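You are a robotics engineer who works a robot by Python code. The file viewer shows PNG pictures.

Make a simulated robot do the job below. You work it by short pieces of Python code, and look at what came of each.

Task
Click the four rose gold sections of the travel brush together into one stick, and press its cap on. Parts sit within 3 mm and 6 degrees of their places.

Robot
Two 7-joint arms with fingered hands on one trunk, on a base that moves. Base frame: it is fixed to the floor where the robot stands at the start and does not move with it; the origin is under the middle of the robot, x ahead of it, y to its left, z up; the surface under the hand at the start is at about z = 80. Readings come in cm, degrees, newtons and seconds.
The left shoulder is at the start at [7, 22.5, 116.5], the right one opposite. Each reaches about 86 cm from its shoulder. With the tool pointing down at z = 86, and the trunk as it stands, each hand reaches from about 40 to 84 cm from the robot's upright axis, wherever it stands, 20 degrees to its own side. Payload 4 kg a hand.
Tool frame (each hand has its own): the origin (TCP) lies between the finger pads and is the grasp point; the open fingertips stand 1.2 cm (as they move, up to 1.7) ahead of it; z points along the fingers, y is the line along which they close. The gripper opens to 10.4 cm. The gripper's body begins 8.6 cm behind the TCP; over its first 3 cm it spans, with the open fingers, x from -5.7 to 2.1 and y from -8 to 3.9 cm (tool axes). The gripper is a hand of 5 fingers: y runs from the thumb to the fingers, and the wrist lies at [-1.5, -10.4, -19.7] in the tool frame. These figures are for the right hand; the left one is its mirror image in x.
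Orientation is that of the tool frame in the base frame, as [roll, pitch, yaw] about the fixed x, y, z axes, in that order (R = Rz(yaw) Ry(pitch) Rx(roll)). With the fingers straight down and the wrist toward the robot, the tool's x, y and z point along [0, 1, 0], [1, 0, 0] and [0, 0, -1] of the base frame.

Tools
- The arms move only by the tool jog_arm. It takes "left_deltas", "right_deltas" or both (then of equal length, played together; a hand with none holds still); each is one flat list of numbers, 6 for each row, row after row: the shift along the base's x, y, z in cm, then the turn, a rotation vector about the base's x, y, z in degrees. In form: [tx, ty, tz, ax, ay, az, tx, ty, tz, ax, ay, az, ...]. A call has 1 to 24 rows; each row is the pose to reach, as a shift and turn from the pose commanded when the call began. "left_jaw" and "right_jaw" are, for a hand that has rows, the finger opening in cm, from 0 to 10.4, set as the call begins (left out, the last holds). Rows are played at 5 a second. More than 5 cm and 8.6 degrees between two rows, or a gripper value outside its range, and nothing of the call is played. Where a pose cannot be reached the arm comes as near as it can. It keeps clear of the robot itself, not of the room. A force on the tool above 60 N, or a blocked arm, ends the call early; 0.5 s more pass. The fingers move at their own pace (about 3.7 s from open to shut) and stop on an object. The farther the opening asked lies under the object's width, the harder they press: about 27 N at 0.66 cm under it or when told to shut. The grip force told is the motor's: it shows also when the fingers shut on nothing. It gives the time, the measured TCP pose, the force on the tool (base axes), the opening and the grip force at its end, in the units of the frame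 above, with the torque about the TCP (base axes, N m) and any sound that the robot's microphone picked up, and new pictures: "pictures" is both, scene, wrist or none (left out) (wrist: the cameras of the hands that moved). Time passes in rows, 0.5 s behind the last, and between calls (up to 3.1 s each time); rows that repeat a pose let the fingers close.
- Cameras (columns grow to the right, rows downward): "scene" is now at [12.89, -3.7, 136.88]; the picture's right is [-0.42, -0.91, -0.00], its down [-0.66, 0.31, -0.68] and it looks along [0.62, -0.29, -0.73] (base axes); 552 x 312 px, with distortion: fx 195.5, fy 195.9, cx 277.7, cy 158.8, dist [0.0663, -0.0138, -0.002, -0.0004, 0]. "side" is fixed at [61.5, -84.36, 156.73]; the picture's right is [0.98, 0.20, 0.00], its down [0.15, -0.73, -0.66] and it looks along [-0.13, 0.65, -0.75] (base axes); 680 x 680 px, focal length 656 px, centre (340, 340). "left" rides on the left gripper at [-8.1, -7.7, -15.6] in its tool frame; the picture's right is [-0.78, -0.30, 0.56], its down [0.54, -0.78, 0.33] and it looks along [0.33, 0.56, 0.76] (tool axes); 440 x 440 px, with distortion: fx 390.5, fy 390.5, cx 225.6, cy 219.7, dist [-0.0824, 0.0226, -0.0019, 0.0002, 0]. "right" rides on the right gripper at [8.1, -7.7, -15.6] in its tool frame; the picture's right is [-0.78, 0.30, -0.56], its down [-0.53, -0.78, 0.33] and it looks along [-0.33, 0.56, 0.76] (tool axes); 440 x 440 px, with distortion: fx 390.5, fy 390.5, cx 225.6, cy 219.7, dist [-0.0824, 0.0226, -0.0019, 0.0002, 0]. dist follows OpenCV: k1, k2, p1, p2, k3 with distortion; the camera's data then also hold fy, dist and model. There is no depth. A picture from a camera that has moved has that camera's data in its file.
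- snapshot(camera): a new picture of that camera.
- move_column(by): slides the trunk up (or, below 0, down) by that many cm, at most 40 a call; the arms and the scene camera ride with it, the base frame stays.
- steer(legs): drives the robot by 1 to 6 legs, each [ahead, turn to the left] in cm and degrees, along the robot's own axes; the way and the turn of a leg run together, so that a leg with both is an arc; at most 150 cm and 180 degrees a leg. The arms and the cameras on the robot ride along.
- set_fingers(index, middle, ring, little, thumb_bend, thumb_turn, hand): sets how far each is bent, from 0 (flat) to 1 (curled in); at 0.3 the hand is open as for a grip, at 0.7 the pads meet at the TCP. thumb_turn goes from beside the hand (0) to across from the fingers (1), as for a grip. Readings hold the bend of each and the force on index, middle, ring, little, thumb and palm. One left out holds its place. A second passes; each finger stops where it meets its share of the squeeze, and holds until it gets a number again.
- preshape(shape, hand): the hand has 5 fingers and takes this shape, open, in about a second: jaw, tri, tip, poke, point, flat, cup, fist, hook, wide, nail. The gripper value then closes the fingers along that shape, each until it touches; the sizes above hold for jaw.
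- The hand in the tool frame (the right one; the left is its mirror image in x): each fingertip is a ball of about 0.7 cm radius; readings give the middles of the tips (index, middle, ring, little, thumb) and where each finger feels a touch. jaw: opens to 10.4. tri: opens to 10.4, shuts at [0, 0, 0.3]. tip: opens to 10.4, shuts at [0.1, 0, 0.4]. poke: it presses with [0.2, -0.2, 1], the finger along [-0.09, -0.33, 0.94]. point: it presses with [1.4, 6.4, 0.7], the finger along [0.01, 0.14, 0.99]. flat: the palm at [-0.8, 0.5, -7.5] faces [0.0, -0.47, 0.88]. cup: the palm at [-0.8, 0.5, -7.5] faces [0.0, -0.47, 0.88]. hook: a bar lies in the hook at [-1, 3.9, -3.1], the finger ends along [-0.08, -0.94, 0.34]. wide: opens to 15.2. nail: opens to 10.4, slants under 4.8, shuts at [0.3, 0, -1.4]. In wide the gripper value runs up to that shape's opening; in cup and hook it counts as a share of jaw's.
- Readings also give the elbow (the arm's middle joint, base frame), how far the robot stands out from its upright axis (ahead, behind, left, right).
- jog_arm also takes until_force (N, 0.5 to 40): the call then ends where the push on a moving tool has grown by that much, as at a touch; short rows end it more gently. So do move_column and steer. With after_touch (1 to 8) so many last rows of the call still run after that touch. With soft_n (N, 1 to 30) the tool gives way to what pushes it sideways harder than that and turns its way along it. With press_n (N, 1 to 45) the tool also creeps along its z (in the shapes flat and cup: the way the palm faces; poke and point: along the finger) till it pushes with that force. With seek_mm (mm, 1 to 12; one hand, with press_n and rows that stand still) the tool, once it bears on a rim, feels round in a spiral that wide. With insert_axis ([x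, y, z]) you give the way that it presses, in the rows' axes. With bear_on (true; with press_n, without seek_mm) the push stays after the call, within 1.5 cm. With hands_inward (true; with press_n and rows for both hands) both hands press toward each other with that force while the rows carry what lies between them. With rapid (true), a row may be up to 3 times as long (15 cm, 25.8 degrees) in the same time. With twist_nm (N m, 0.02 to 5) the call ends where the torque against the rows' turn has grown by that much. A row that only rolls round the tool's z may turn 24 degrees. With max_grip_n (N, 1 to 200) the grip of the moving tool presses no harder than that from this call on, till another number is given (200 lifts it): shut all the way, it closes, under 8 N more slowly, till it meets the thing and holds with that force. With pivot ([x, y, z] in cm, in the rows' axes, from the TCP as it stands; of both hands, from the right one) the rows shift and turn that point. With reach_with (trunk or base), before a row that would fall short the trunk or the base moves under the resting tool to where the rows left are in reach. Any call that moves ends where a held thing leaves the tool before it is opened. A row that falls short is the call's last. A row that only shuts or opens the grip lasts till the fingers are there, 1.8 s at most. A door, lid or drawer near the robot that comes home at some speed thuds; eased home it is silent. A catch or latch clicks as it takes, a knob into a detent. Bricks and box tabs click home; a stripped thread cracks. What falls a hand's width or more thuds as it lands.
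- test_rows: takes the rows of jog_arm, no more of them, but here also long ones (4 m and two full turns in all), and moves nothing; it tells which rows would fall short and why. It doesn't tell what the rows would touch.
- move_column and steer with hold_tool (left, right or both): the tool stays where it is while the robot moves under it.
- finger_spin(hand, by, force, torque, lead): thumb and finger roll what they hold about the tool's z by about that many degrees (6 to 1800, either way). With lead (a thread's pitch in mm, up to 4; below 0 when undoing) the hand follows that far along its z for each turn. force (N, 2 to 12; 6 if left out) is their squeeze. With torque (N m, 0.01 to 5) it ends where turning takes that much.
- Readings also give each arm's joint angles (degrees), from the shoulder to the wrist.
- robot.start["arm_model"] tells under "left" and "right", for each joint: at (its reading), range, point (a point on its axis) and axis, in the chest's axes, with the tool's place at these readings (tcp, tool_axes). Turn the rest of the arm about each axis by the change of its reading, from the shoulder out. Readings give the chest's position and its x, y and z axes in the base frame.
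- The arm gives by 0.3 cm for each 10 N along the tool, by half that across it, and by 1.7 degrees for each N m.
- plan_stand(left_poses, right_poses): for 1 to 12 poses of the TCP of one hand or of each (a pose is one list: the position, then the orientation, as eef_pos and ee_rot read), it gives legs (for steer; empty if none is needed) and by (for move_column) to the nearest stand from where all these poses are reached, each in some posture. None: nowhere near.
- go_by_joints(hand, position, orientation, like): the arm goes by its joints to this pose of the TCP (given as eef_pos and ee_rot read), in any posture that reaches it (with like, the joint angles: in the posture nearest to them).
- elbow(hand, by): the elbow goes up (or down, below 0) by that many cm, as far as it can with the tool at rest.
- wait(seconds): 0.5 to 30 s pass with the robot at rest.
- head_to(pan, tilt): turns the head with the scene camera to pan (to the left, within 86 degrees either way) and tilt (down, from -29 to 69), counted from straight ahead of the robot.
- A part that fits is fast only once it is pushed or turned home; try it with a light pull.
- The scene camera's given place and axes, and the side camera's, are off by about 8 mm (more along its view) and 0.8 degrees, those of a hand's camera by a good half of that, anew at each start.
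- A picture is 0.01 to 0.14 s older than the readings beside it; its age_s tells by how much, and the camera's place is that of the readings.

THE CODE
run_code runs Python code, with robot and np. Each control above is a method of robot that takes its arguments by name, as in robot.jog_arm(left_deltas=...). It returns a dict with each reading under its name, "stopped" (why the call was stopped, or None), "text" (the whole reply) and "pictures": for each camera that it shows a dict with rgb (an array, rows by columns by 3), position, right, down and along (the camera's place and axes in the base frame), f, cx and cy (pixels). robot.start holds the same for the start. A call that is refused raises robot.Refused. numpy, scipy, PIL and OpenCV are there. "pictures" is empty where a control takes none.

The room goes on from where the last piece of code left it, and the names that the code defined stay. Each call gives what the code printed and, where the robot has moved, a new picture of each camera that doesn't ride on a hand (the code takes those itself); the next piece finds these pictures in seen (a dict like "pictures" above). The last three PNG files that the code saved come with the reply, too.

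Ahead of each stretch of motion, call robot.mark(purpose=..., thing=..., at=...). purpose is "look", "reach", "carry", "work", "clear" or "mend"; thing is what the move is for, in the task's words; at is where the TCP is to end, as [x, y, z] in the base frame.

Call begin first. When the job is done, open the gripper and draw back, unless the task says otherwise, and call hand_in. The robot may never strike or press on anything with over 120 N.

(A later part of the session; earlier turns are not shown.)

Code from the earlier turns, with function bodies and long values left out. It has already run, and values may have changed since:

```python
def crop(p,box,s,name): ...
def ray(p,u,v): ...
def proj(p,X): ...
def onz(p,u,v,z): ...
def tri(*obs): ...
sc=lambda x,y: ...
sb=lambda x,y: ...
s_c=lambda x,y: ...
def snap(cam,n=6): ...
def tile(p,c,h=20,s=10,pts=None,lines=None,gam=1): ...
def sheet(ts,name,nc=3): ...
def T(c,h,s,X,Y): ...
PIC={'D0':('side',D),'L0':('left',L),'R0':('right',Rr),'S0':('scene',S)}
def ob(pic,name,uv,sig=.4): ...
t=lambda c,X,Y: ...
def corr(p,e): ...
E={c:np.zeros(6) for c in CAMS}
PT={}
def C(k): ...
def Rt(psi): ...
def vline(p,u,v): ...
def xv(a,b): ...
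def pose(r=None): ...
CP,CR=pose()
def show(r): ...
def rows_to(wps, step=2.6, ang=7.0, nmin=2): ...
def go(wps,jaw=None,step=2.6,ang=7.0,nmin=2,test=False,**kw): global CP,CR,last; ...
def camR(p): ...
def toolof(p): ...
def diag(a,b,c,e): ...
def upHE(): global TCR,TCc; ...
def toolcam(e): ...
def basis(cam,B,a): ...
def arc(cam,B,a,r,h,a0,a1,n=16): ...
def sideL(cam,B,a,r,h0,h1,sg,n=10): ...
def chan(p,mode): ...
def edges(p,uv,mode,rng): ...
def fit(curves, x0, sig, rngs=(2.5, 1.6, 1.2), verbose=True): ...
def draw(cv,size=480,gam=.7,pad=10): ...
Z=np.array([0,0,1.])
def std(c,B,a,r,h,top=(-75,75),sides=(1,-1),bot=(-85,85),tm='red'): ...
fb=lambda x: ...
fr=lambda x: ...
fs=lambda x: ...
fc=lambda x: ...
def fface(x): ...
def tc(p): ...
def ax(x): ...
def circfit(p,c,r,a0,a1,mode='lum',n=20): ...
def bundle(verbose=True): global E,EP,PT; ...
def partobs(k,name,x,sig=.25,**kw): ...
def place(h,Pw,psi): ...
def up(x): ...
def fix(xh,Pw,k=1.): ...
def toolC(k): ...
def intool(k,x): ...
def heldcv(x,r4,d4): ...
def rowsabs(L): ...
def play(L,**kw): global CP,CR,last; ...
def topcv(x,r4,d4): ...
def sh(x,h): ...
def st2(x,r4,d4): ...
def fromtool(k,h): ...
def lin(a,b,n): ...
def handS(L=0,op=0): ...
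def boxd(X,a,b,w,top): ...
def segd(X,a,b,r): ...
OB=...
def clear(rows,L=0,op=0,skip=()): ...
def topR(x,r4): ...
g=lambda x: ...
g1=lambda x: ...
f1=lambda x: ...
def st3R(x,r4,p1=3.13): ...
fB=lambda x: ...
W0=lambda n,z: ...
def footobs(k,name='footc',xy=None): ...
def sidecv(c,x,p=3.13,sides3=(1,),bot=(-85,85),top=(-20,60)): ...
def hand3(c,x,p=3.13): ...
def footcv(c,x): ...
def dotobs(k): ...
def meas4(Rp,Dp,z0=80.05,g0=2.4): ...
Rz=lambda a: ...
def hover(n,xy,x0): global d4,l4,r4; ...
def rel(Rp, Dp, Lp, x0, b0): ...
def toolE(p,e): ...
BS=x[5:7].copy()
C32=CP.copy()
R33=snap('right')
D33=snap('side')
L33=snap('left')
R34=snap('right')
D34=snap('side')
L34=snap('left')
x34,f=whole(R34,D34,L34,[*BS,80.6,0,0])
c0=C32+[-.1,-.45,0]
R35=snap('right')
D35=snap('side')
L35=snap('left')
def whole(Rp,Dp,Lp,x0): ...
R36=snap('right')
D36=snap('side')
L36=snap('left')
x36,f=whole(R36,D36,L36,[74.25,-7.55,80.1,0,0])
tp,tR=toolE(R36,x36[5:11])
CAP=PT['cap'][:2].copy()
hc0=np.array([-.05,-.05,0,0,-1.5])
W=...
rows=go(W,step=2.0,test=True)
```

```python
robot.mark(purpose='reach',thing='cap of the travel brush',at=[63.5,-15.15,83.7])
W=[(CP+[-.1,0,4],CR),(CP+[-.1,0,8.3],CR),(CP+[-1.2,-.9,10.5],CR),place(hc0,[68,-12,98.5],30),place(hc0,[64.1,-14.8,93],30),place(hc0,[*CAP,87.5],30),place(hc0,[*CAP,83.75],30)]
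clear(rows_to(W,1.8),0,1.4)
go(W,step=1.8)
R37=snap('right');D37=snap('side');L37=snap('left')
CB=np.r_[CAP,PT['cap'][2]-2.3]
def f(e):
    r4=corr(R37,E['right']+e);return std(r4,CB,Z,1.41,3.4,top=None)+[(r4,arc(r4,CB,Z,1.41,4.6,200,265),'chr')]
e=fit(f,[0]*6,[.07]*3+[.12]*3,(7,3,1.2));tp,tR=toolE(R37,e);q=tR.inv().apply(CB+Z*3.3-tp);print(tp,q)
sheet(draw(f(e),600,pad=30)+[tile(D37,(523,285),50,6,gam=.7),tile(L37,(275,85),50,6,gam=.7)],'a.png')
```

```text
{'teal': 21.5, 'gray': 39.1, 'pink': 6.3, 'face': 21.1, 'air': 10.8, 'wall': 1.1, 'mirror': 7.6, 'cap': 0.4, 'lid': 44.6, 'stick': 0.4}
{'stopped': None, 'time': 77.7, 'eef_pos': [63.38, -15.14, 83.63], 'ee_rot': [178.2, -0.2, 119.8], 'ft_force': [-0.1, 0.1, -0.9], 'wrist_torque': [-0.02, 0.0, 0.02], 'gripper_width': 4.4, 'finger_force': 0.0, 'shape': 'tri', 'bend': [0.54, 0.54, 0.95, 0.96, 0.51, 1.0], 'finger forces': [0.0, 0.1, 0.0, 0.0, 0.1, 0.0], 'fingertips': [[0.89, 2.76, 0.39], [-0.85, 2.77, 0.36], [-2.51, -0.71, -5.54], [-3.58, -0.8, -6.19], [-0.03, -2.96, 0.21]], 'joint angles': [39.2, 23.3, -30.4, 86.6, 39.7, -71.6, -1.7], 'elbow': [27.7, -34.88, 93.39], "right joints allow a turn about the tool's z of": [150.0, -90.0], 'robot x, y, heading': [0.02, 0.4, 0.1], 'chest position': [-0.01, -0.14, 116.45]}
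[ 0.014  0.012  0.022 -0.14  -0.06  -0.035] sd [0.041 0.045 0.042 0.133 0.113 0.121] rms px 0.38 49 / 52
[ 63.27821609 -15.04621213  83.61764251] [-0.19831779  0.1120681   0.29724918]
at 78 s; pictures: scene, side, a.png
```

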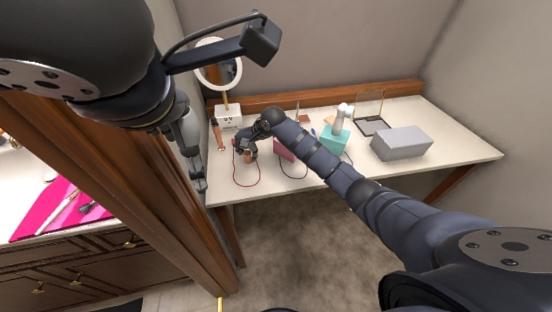

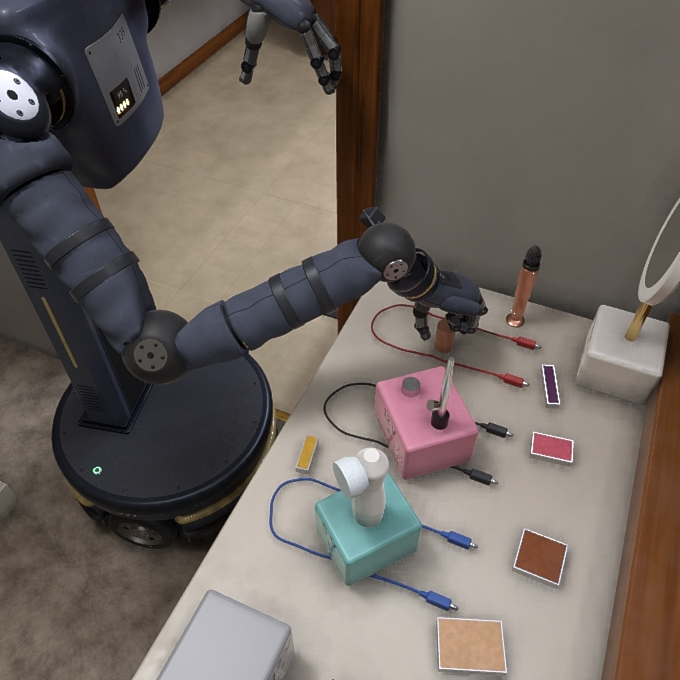

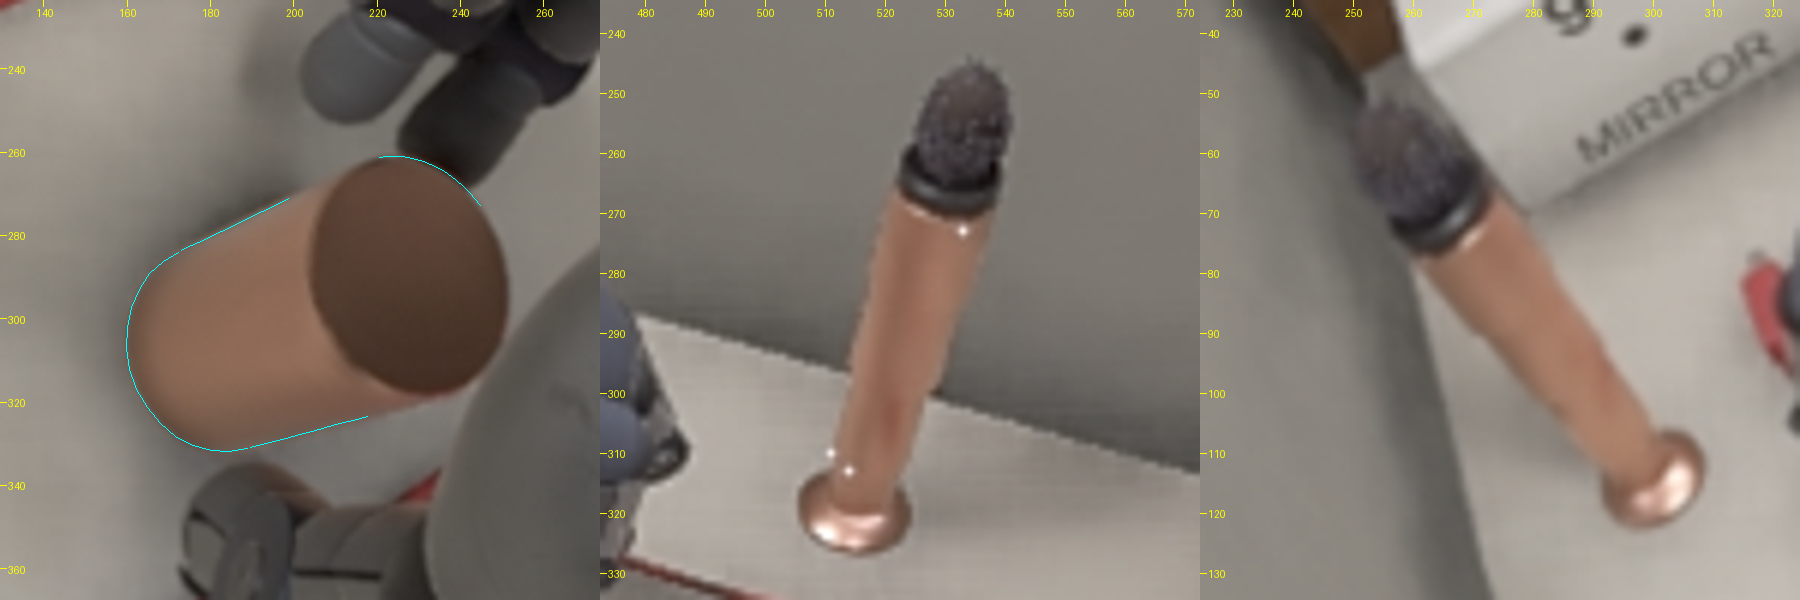

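```python
dv=tR.apply([q[0]+.03,q[1]+.08,0])*.85;dv[2]=0
play([(CP+dv,CR)]*7,right_jaw=0,max_grip_n=15)
R38=snap('right');D38=snap('side');L38=snap('left')
def capR(c,x,bot=(-85,30),bm='chr'): return [(c,sideL(c,x[:3],up(x),1.41,.2,2.6,-1),'chr'),(c,arc(c,x[:3],up(x),1.41,0,*bot),bm),(c,arc(c,x[:3],up(x),1.41,4.58,120,268,24),'chr')]
def capD(c,x,bot=(-80,80),bm='chr'): return [(c,sideL(c,x[:3],up(x),1.41,.2,h,s),'chr') for s,h in((1,2.3),(-1,1.8))]+([(c,arc(c,x[:3],up(x),1.41,0,*bot),bm)] if bot else [])
d4=corr(D38,E['side'])
def f(x):
    r4=corr(R38,E['right']+x[5:11]);return capR(r4,x)+capD(d4,x)
x=fit(f,[*CB,0,0]+[0]*6,[.5,.5,.1,4,4]+[.07]*3+[.12]*3,(5,2.5,1.2));tp,tR=toolE(R38,x[5:11])
def intoolE(tp,tR,x):
    b=tR.inv().apply(x[:3]-tp);a=-tR.inv().apply(up(x));return np.r_[b,np.degrees(np.arctan(a[:2]/a[2]))]
hc=intoolE(tp,tR,x);print(hc,tp,CP)
o=draw(f(x),480,pad=20)
d5=corr(D37,E['side']);PIC['L37']=('left',L37);dotobs('L37')
def f2(x):
    l4=corr(L37,E['left']+x[6:12]);s=sh(x,x[5]);return footcv(d5,x)+footcv(l4,x)+sidecv(d5,s,sides3=(1,-1),bot=None,top=(-70,70))+sidecv(l4,s,sides3=(1,-1),bot=None,top=(-70,70))
xS=fit(f2,[74.28,-7.56,80.08,0,0,2.27]+[0]*6,[.5,.5,.03,3,3,.3]+[.07]*3+[.12]*3,(4,2,1.2))
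sheet(o+draw(f2(xS),480),'a.png',4)
```

```text
{'stopped': None, 'time': 79.6, 'eef_pos': [63.54, -15.17, 83.58], 'ee_rot': [178.2, -0.1, 119.8], 'ft_force': [-0.1, -0.8, 0.1], 'mean force': [-0.21, 0.06, 0.24], 'wrist_torque': [-0.01, -0.01, 0.0], 'gripper_width': 2.07, 'finger_force': 11.9, 'shape': 'tri', 'bend': [0.62, 0.63, 0.99, 1.0, 0.62, 1.0], 'finger forces': [5.8, 6.1, 0.1, 0.0, 11.1, 0.1], 'fingertips': [[0.88, 1.63, 0.41], [-0.86, 1.68, 0.44], [-2.51, -0.63, -6.09], [-3.63, -0.72, -6.73], [-0.03, -1.87, 0.36]], 'touch': [[0.69, 1.35, 0.36], [-0.64, 1.31, 0.39], None, None, [0.01, -1.44, 0.31]], 'joint angles': [39.5, 23.2, -30.4, 85.9, 39.9, -71.4, -2.1], 'elbow': [27.95, -34.36, 94.03], "right joints allow a turn about the tool's z of": [150.0, -90.0], 'robot x, y, heading': [0.02, 0.39, 0.1], 'chest position': [-0.02, -0.14, 116.45]}
[ 63.408 -15.034  80.08    1.021  -1.084  -0.054  -0.02   -0.017   0.021  -0.048   0.013] sd [0.014 0.065 0.072 0.497 0.244 0.07  0.048 0.064 0.109 0.123 0.121] rms px 0.23 74 / 86
[ 0.14196111 -0.16300059  3.49419888  1.36328258 -2.07500716] [ 63.53140585 -15.1331199   83.57730449] [ 63.71221664 -15.1330803   83.75130885]
dot [297.02  40.52]
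[74.227 -7.543 80.085  0.114 -0.172  2.306  0.036  0.002  0.042  0.035 -0.064  0.04 ] sd [0.015 0.047 0.03  0.116 0.147 0.039 0.072 0.064 0.084 0.068 0.079 0.122] rms px 0.34 162 / 164
at 80 s; pictures: scene, side, a.png
```

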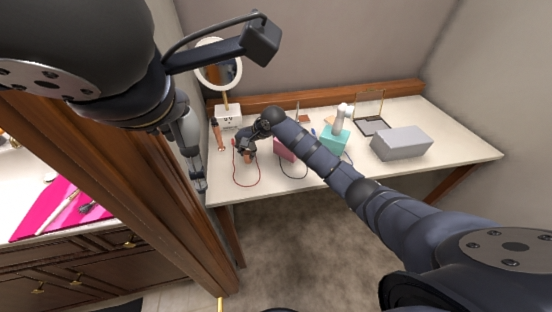

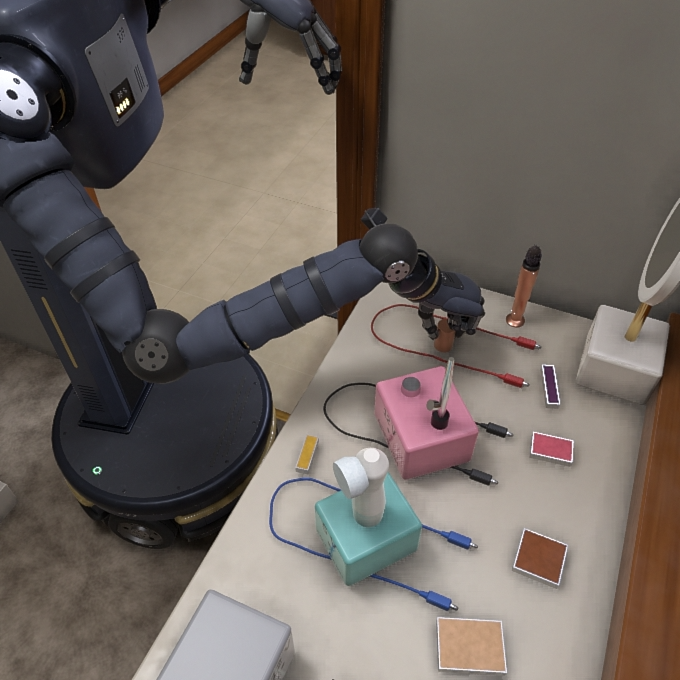

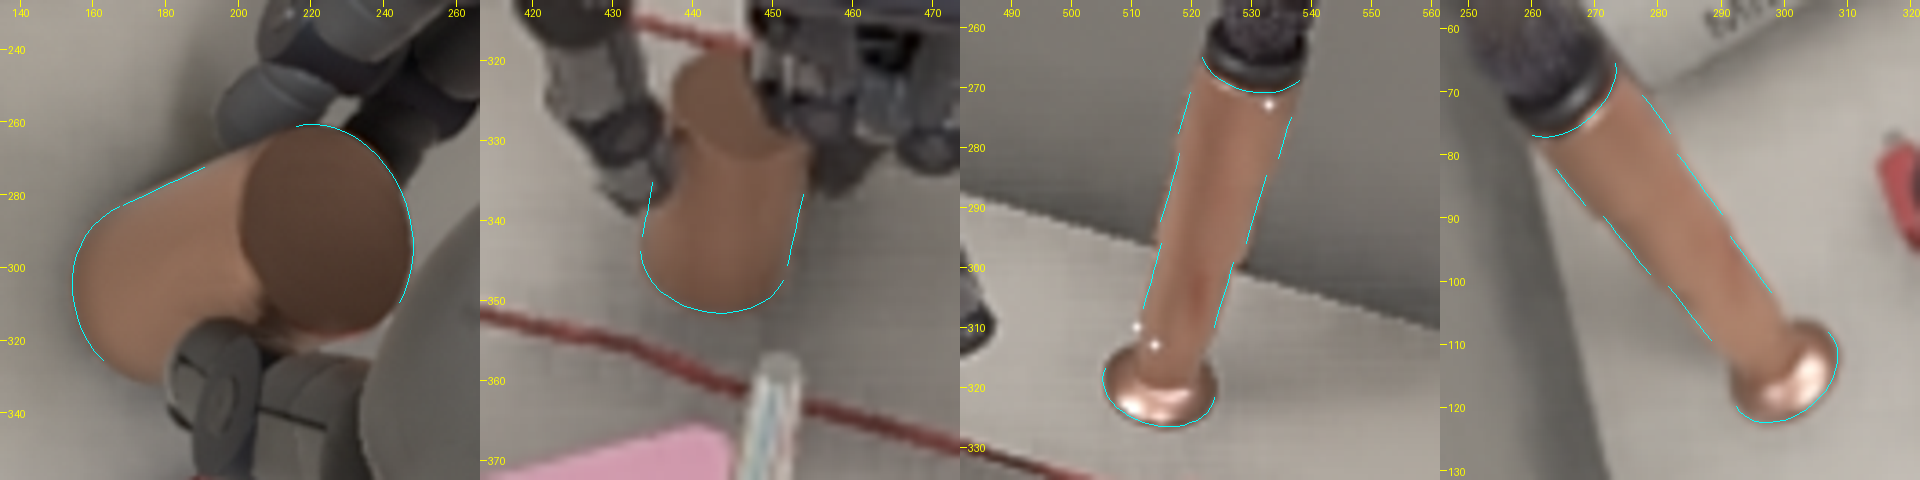

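```python
ST=sh(xS,11.7)[:3];print(ST)
robot.mark(purpose='carry',thing='cap onto the stick',at=[74.3,-7.55,95.3])
W=[(CP+[0,0,5],CR),place(hc,[64.8,-14.2,93],29),place(hc,[68.5,-11.6,97.6],27),place(hc,[72.8,-8.6,97.8],25),place(hc,[*ST[:2],96.2],25)]
rows=rows_to(W,1.8);clear(rows,3.6,.3,skip=('cap',))
go(W,step=1.8)
def capfit(Rp,Dp,Lp,c0,low=False,rng=(5,2.5,1.2)):
    d4=corr(Dp,E['side'])
    def f(x):
        r4=corr(Rp,E['right']+x[10:16]);l4=corr(Lp,E['left']+x[16:22]);b=x[5:10];s=sh(b,2.3)
        o=footcv(d4,b)+footcv(l4,b)+sidecv(d4,s,sides3=(1,-1),bot=None,top=(-70,70))+sidecv(l4,s,sides3=(1,-1),bot=None,top=(-70,70))
        o+=footcv(r4,b)+[(r4,sideL(r4,s[:3],up(s),r,h+.2,h+1.8,sg,8),'chr') for r,h in((1.09,3.13),(1.25,6.26)) for sg in(1,-1)]
        if low: o+=capR(r4,x,(-88,-55))+capD(d4,x,(-45,45),'red')
        else: o+=[(r4,arc(r4,s[:3],up(s),1.25,9.4,-60,60),'red')]+capR(r4,x)+capD(d4,x)
        return o+capD(l4,x,None)
    x=fit(f,[*c0,*xS[:5]]+[0]*12,[1,1,.4,5,5,.3,.3,.03,1,1]+([.07]*3+[.12]*3)*2,rng,False)
    top=sh(x[5:10],11.7)[:3];print('cap',x[:5].round(2),'stick',x[5:10].round(2),'top',top.round(2),'offset',(x[:3]-top).round(2));return x,f,top
R39=snap('right');D39=snap('side');L39=snap('left')
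x,f,top=capfit(R39,D39,L39,[*ST[:2],96.1,0,0]);print(intoolE(*toolE(R39,x[10:16]),x))
sheet(draw(f(x),640),'a.png')
```

```text
[74.24996248 -7.57855504 91.78480486]
{'teal': 21.4, 'gray': 39.1, 'pink': 6.4, 'face': 21.0, 'air': 10.7, 'wall': 1.7, 'mirror': 7.8, 'lid': 44.5, 'stick': 0.3}
{'stopped': None, 'time': 83.4, 'eef_pos': [74.31, -7.68, 99.63], 'ee_rot': [178.0, 1.2, 115.0], 'ft_force': [-0.4, 1.1, 0.3], 'wrist_torque': [0.03, 0.01, -0.03], 'gripper_width': 1.91, 'finger_force': 14.7, 'shape': 'tri', 'bend': [0.63, 0.63, 1.0, 1.0, 0.62, 1.0], 'finger forces': [7.3, 6.9, 0.0, 0.0, 14.3, 0.0], 'fingertips': [[0.89, 1.54, 0.37], [-0.86, 1.68, 0.44], [-2.49, -0.39, -6.64], [-3.65, -0.49, -6.91], [-0.03, -1.87, 0.36]], 'touch': [[0.69, 1.15, 0.4], [-0.65, 1.29, 0.34], None, None, [0.01, -1.41, 0.31]], 'joint angles': [70.2, 6.0, -33.8, 55.7, 36.2, -77.1, 0.6], 'elbow': [38.6, -25.01, 106.82], "right joints allow a turn about the tool's z of": [80.0, -40.0], 'robot x, y, heading': [0.02, 0.39, 0.1], 'chest position': [0.0, -0.12, 116.45]}
cap [74.12 -7.62 96.05  1.    0.12] stick [74.23 -7.63 80.08 -0.01  0.06] top [74.23 -7.62 91.78] offset [-0.11 -0.    4.27]
[ 0.14567249 -0.1903913   3.58783836  1.58106988 -2.93094632]
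at 83 s; pictures: scene, side, a.png
```

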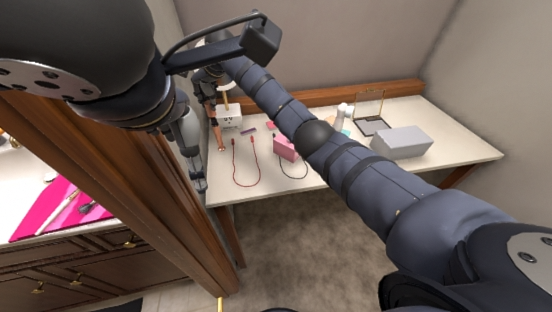

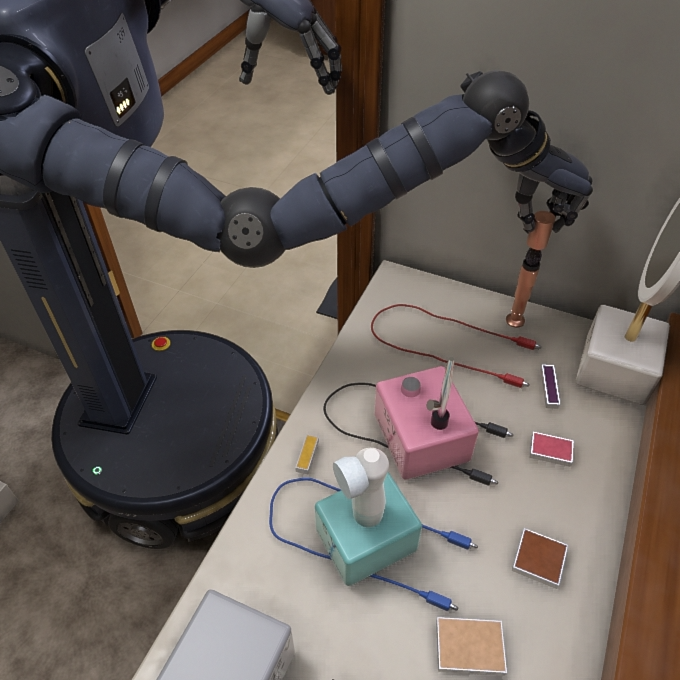

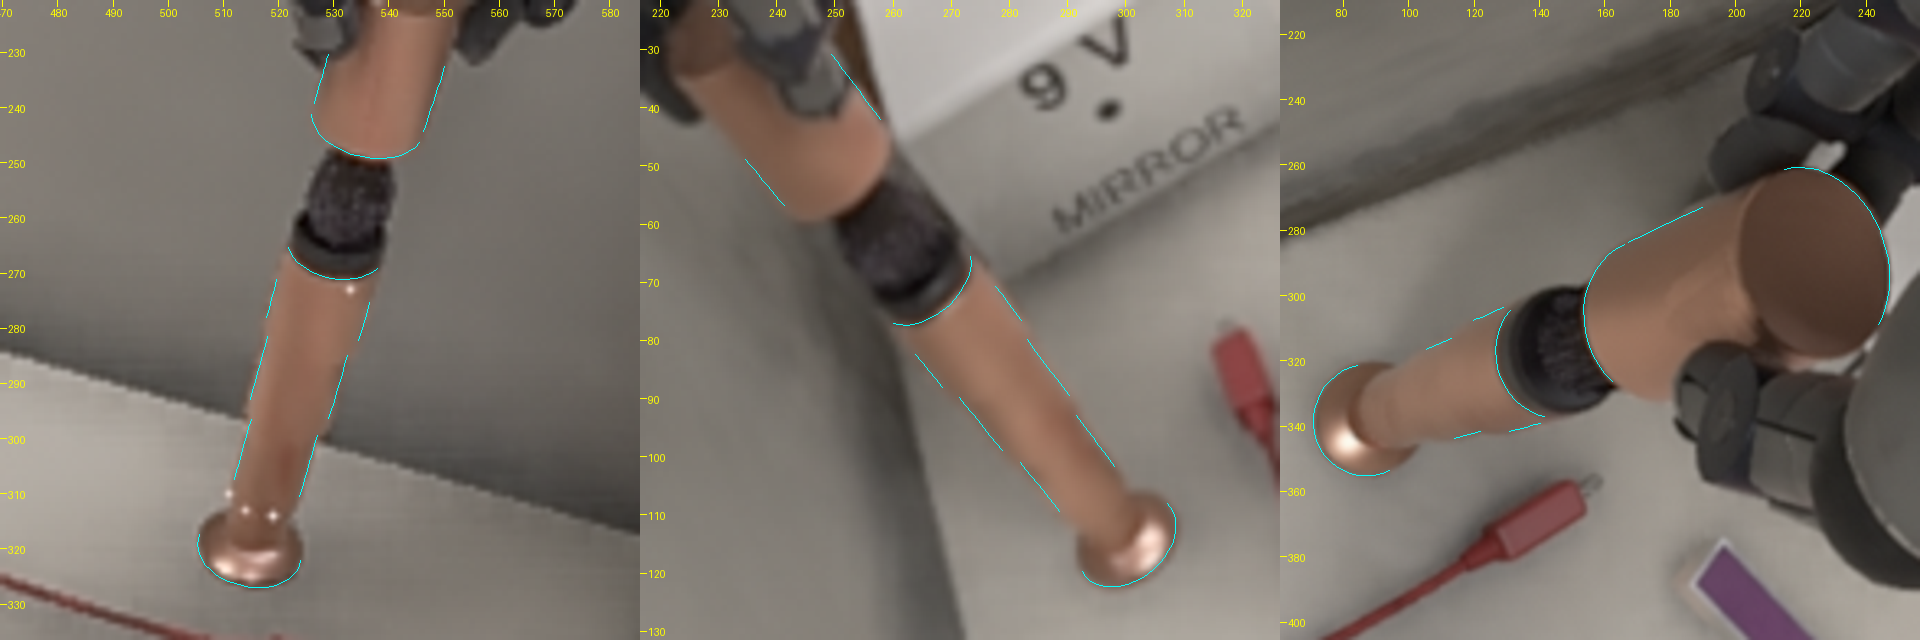

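```python
play([fix(x[:5],[top[0]-.02,top[1],z],.7) for z in (95.7,95.1,94.4,93.7,93.2,92.9)],until_force=3)
R40=snap('right');D40=snap('side');L40=snap('left')
x,f,top=capfit(R40,D40,L40,[*top[:2],92.9,0,0],low=True,rng=(3,2,1.2));print(intoolE(*toolE(R40,x[10:16]),x))
sheet(draw(f(x),640),'a.png')
```

```text
{'stopped': None, 'time': 85.2, 'eef_pos': [74.38, -7.65, 96.36], 'ee_rot': [177.3, 1.4, 114.6], 'ft_force': [-0.2, -0.2, 0.5], 'wrist_torque': [-0.02, 0.01, 0.01], 'gripper_width': 1.91, 'finger_force': 14.8, 'shape': 'tri', 'bend': [0.63, 0.63, 1.0, 1.0, 0.62, 1.0], 'finger forces': [7.3, 6.8, 0.0, 0.0, 14.4, 0.0], 'fingertips': [[0.89, 1.54, 0.37], [-0.86, 1.68, 0.44], [-2.49, -0.39, -6.64], [-3.65, -0.49, -6.91], [-0.03, -1.87, 0.36]], 'touch': [[0.67, 1.12, 0.36], [-0.67, 1.34, 0.47], None, None, [-0.05, -1.41, 0.33]], 'joint angles': [66.2, 6.5, -34.3, 57.2, 34.7, -73.7, 1.3], 'elbow': [37.63, -25.24, 104.7], "right joints allow a turn about the tool's z of": [80.0, -40.0], 'robot x, y, heading': [0.02, 0.39, 0.1], 'chest position': [-0.01, -0.13, 116.45]}
cap [74.19 -7.56 92.64 -0.71 -0.1 ] stick [74.23 -7.64 80.09 -0.01  0.06] top [74.23 -7.63 91.79] offset [-0.04  0.07  0.85]
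[ 0.14956636 -0.1766947   3.49294794  1.15931111 -1.94652303]
at 85 s; pictures: scene, side, a.png
```

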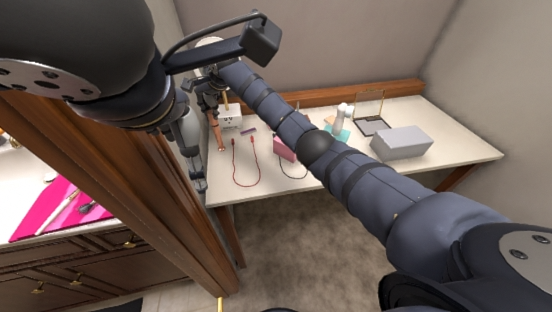

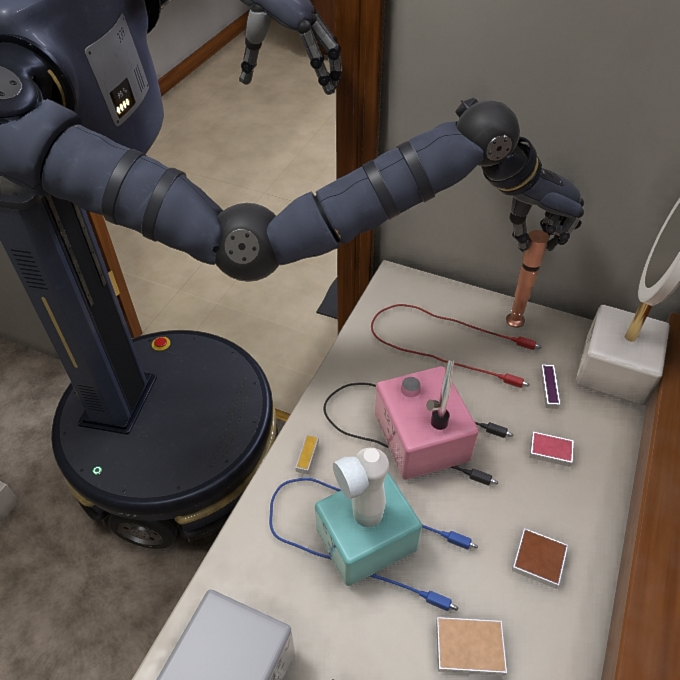

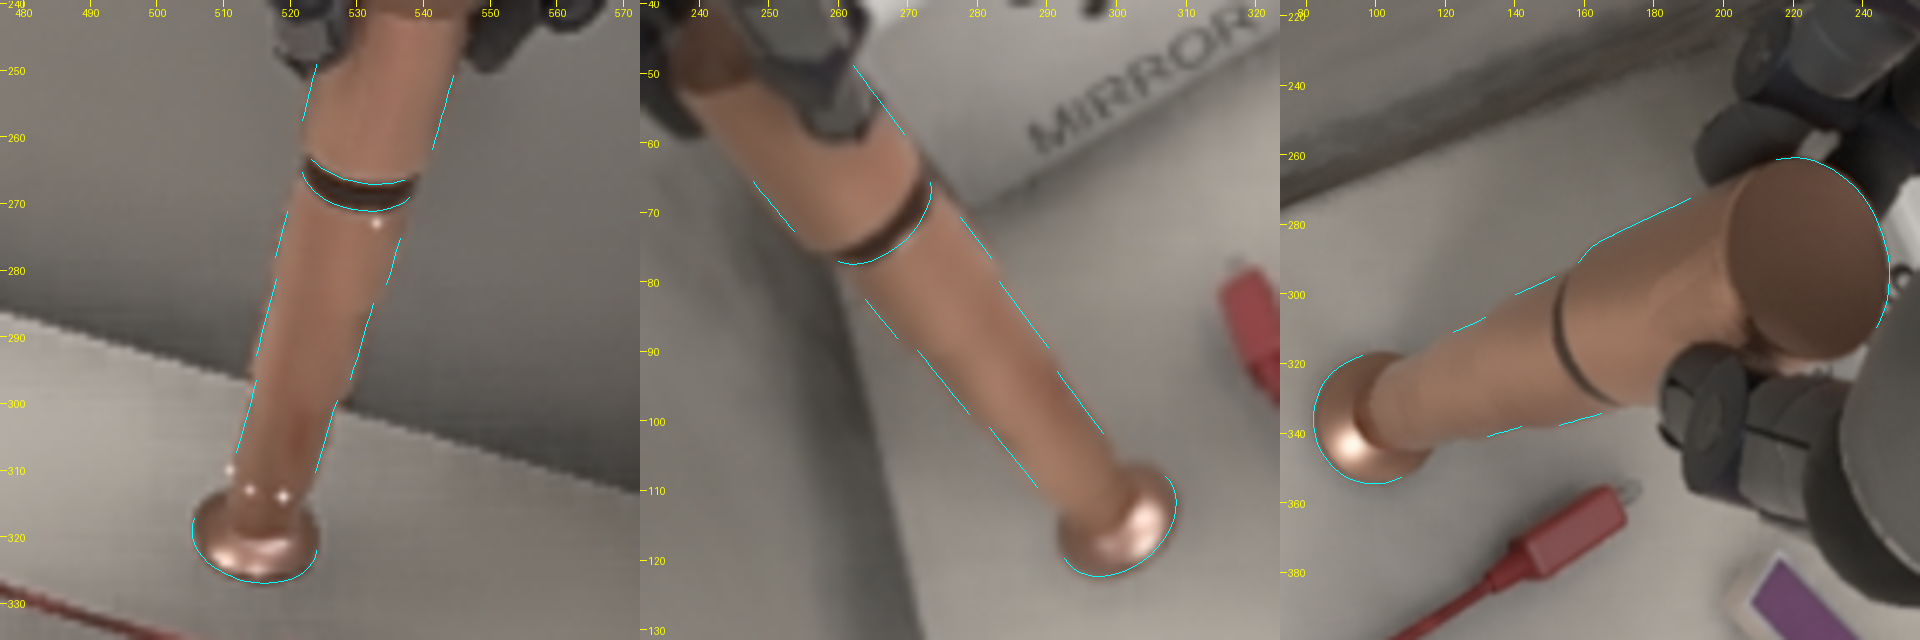

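```python
robot.mark(purpose='work',thing='press the cap on',at=[74.4,-7.7,95.4])
dv=np.array([.03,-.055,0])
play([(CP+dv+[0,0,-h],CR) for h in(.08,.25,.42,.58,.7)],until_force=3)
R41=snap('right');D41=snap('side');L41=snap('left')
sheet([tile(R41,(170,305),90,3.33,gam=.7),tile(D41,(525,280),50,6,gam=.7),tile(L41,(270,80),50,6,gam=.7)],'c.png',3)
```

```text
{'stopped': None, 'time': 86.7, 'eef_pos': [74.22, -7.54, 95.7], 'ee_rot': [177.3, 1.4, 114.7], 'ft_force': [-0.6, 0.0, -0.3], 'wrist_torque': [0.0, -0.04, -0.01], 'gripper_width': 1.92, 'finger_force': 15.1, 'shape': 'tri', 'bend': [0.63, 0.63, 1.0, 1.0, 0.62, 1.0], 'finger forces': [8.5, 7.5, 0.1, 0.0, 15.0, 0.0], 'fingertips': [[0.89, 1.54, 0.37], [-0.86, 1.68, 0.44], [-2.49, -0.39, -6.64], [-3.65, -0.49, -6.91], [-0.03, -1.87, 0.36]], 'touch': [[0.63, 1.21, 0.41], [-0.65, 1.24, 0.42], None, None, [0.01, -1.43, 0.31]], 'joint angles': [65.7, 6.5, -34.3, 57.1, 34.6, -73.1, 1.2], 'elbow': [37.79, -25.08, 104.4], "right joints allow a turn about the tool's z of": [80.0, -40.0], 'robot x, y, heading': [0.02, 0.39, 0.1], 'chest position': [-0.01, -0.14, 116.45]}
at 87 s; pictures: scene, side, c.png
```

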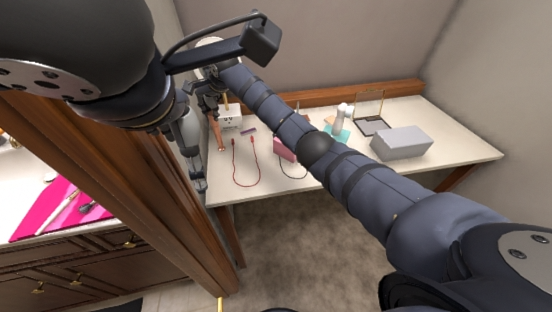

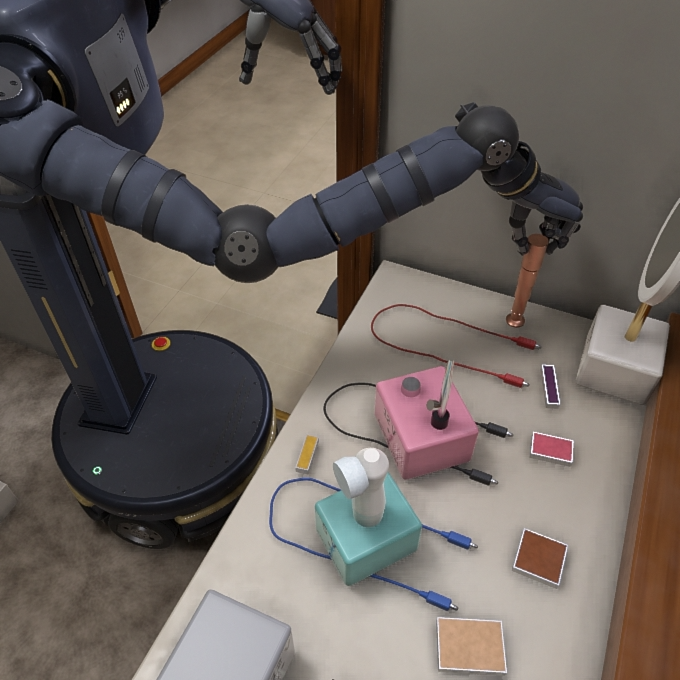

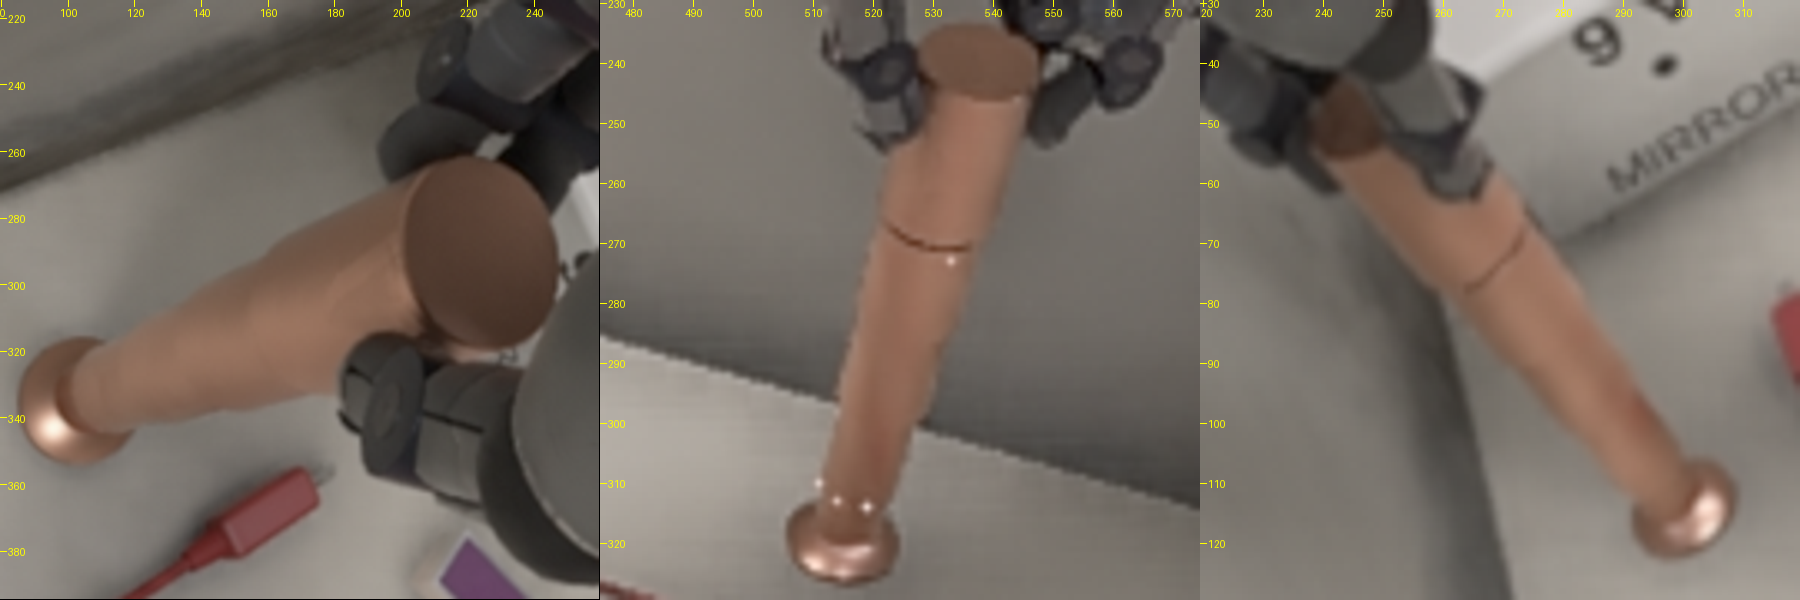

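```python
C41=CP.copy()
play([(CP+[0,0,-.16*(i+1)],CR) for i in range(9)],until_force=15)
R42=snap('right');D42=snap('side');L42=snap('left')
sheet([tile(R42,(170,305),90,3.33,gam=.7),tile(D42,(525,280),50,6,gam=.7),tile(L42,(270,80),50,6,gam=.7)],'c.png',3)
```

```text
{'stopped': None, 'time': 88.8, 'eef_pos': [74.36, -7.52, 95.31], 'ee_rot': [176.6, 1.3, 114.7], 'ft_force': [-0.7, -0.3, 12.2], 'wrist_torque': [0.01, 0.03, -0.01], 'gripper_width': 1.95, 'finger_force': 15.0, 'shape': 'tri', 'bend': [0.63, 0.63, 1.0, 1.0, 0.62, 1.0], 'finger forces': [8.7, 8.7, 0.1, 0.0, 16.4, 0.1], 'fingertips': [[0.89, 1.6, 0.35], [-0.86, 1.56, 0.45], [-2.49, -0.39, -6.64], [-3.65, -0.49, -6.91], [-0.09, -1.88, 0.27]], 'touch': [[0.59, 1.14, 0.42], [-0.7, 1.32, 0.42], None, None, [-0.09, -1.39, 0.32]], 'joint angles': [65.0, 6.4, -34.3, 56.9, 34.3, -71.8, 1.0], 'elbow': [37.19, -24.87, 103.75], "right joints allow a turn about the tool's z of": [80.0, -40.0], 'robot x, y, heading': [0.02, 0.39, 0.1], 'chest position': [-0.21, -0.02, 116.45], 'heard': 'snap'}
at 89 s; pictures: scene, side, c.png
```

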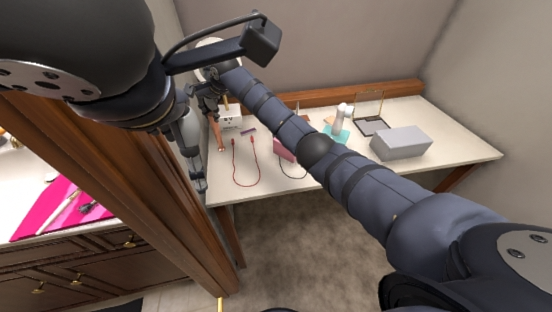

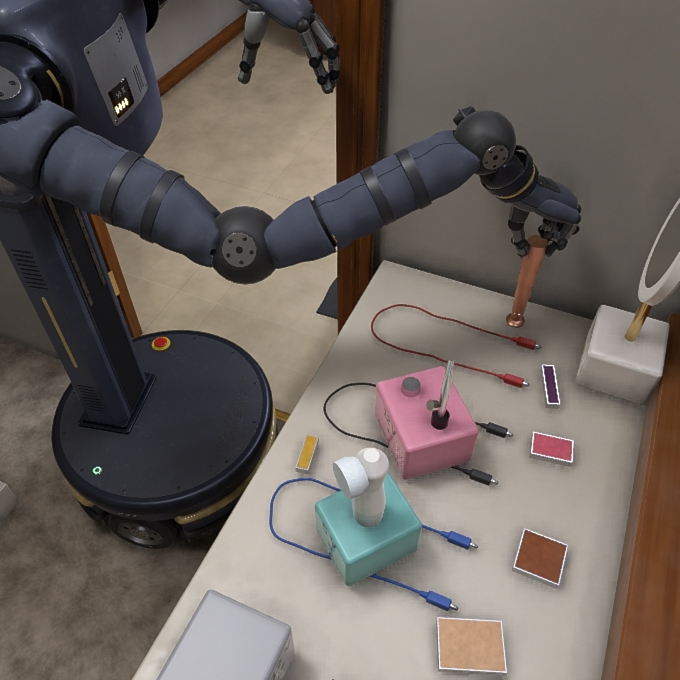

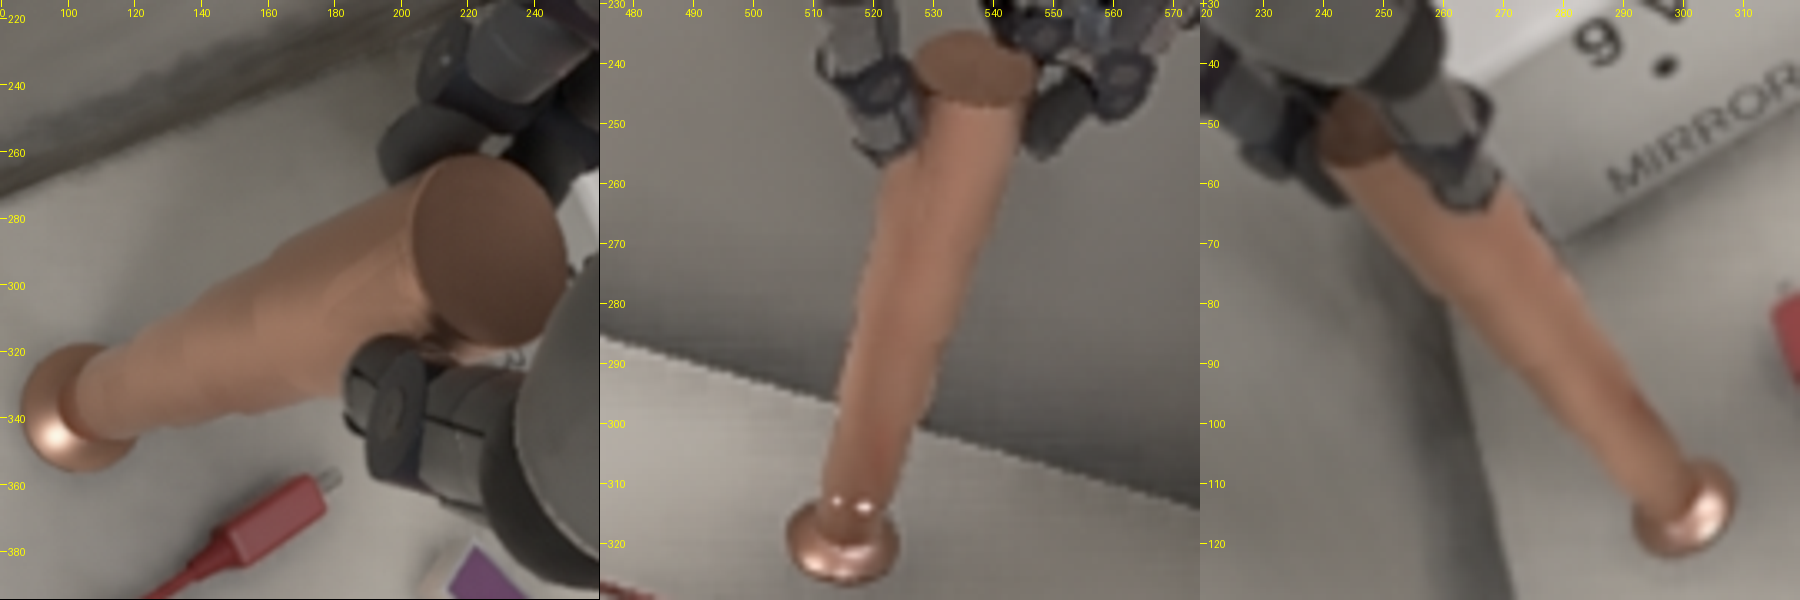

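```python
robot.mark(purpose='work',thing='light pull on the cap to check the whole stick',at=[74.35,-7.6,95.9])
play([(C41+[0,0,h],CR) for h in(-.85,-.35,0,.2)])
R43=snap('right');D43=snap('side');L43=snap('left')
def final(Dp,Lp,x0):
    d4=corr(Dp,E['side'])
    def f(x):
        l4=corr(Lp,E['left']+x[6:12]);s=sh(x,2.3);c=sh(x,x[5])
        return footcv(d4,x)+footcv(l4,x)+sidecv(d4,s,sides3=(1,-1),bot=None)[:-1]+sidecv(l4,s,sides3=(1,-1),bot=None)[:-1]+capD(d4,c,None)+[(d4,arc(d4,c[:3],up(c),1.41,4.58,-60,60),'red'),(l4,arc(l4,c[:3],up(c),1.41,4.58,-70,-10),'red')]
    x=fit(f,[*x0,11.7]+[0]*6,[1,1,.4,5,5,.4]+[.05]*3+[.08]*3,(4,2,1.2),False);print(x[:6].round(2));return x,f
x42,_=final(D42,L42,[74.23,-7.6,80.08,0,0]);x43,f=final(D43,L43,[74.23,-7.6,80.5,0,0])
sheet([tile(R43,(170,305),90,3.33,gam=.7)]+draw(f(x43),600),'c.png',3)
```

```text
{'stopped': None, 'time': 89.9, 'eef_pos': [74.33, -7.63, 95.7], 'ee_rot': [177.3, 1.3, 114.6], 'ft_force': [-1.1, -0.5, -1.0], 'wrist_torque': [-0.02, 0.01, 0.0], 'gripper_width': 1.89, 'finger_force': 15.0, 'shape': 'tri', 'bend': [0.63, 0.63, 1.0, 1.0, 0.62, 1.0], 'finger forces': [8.3, 7.5, 0.0, 0.0, 14.9, 0.1], 'fingertips': [[0.89, 1.6, 0.35], [-0.89, 1.66, 0.44], [-2.49, -0.39, -6.64], [-3.65, -0.49, -6.91], [-0.09, -1.88, 0.27]], 'touch': [[0.56, 1.17, 0.43], [-0.69, 1.37, 0.42], None, None, [-0.08, -1.38, 0.24]], 'joint angles': [65.7, 6.4, -34.2, 57.0, 34.5, -73.2, 1.2], 'elbow': [37.61, -24.97, 104.4], "right joints allow a turn about the tool's z of": [80.0, -40.0], 'robot x, y, heading': [0.02, 0.39, 0.1], 'chest position': [-0.02, 0.03, 116.47]}
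[74.23 -7.59 80.08 -0.1   0.08 11.69]
[74.1  -7.65 80.57  0.31  0.29 11.53]
at 90 s; pictures: scene, side, c.png
```

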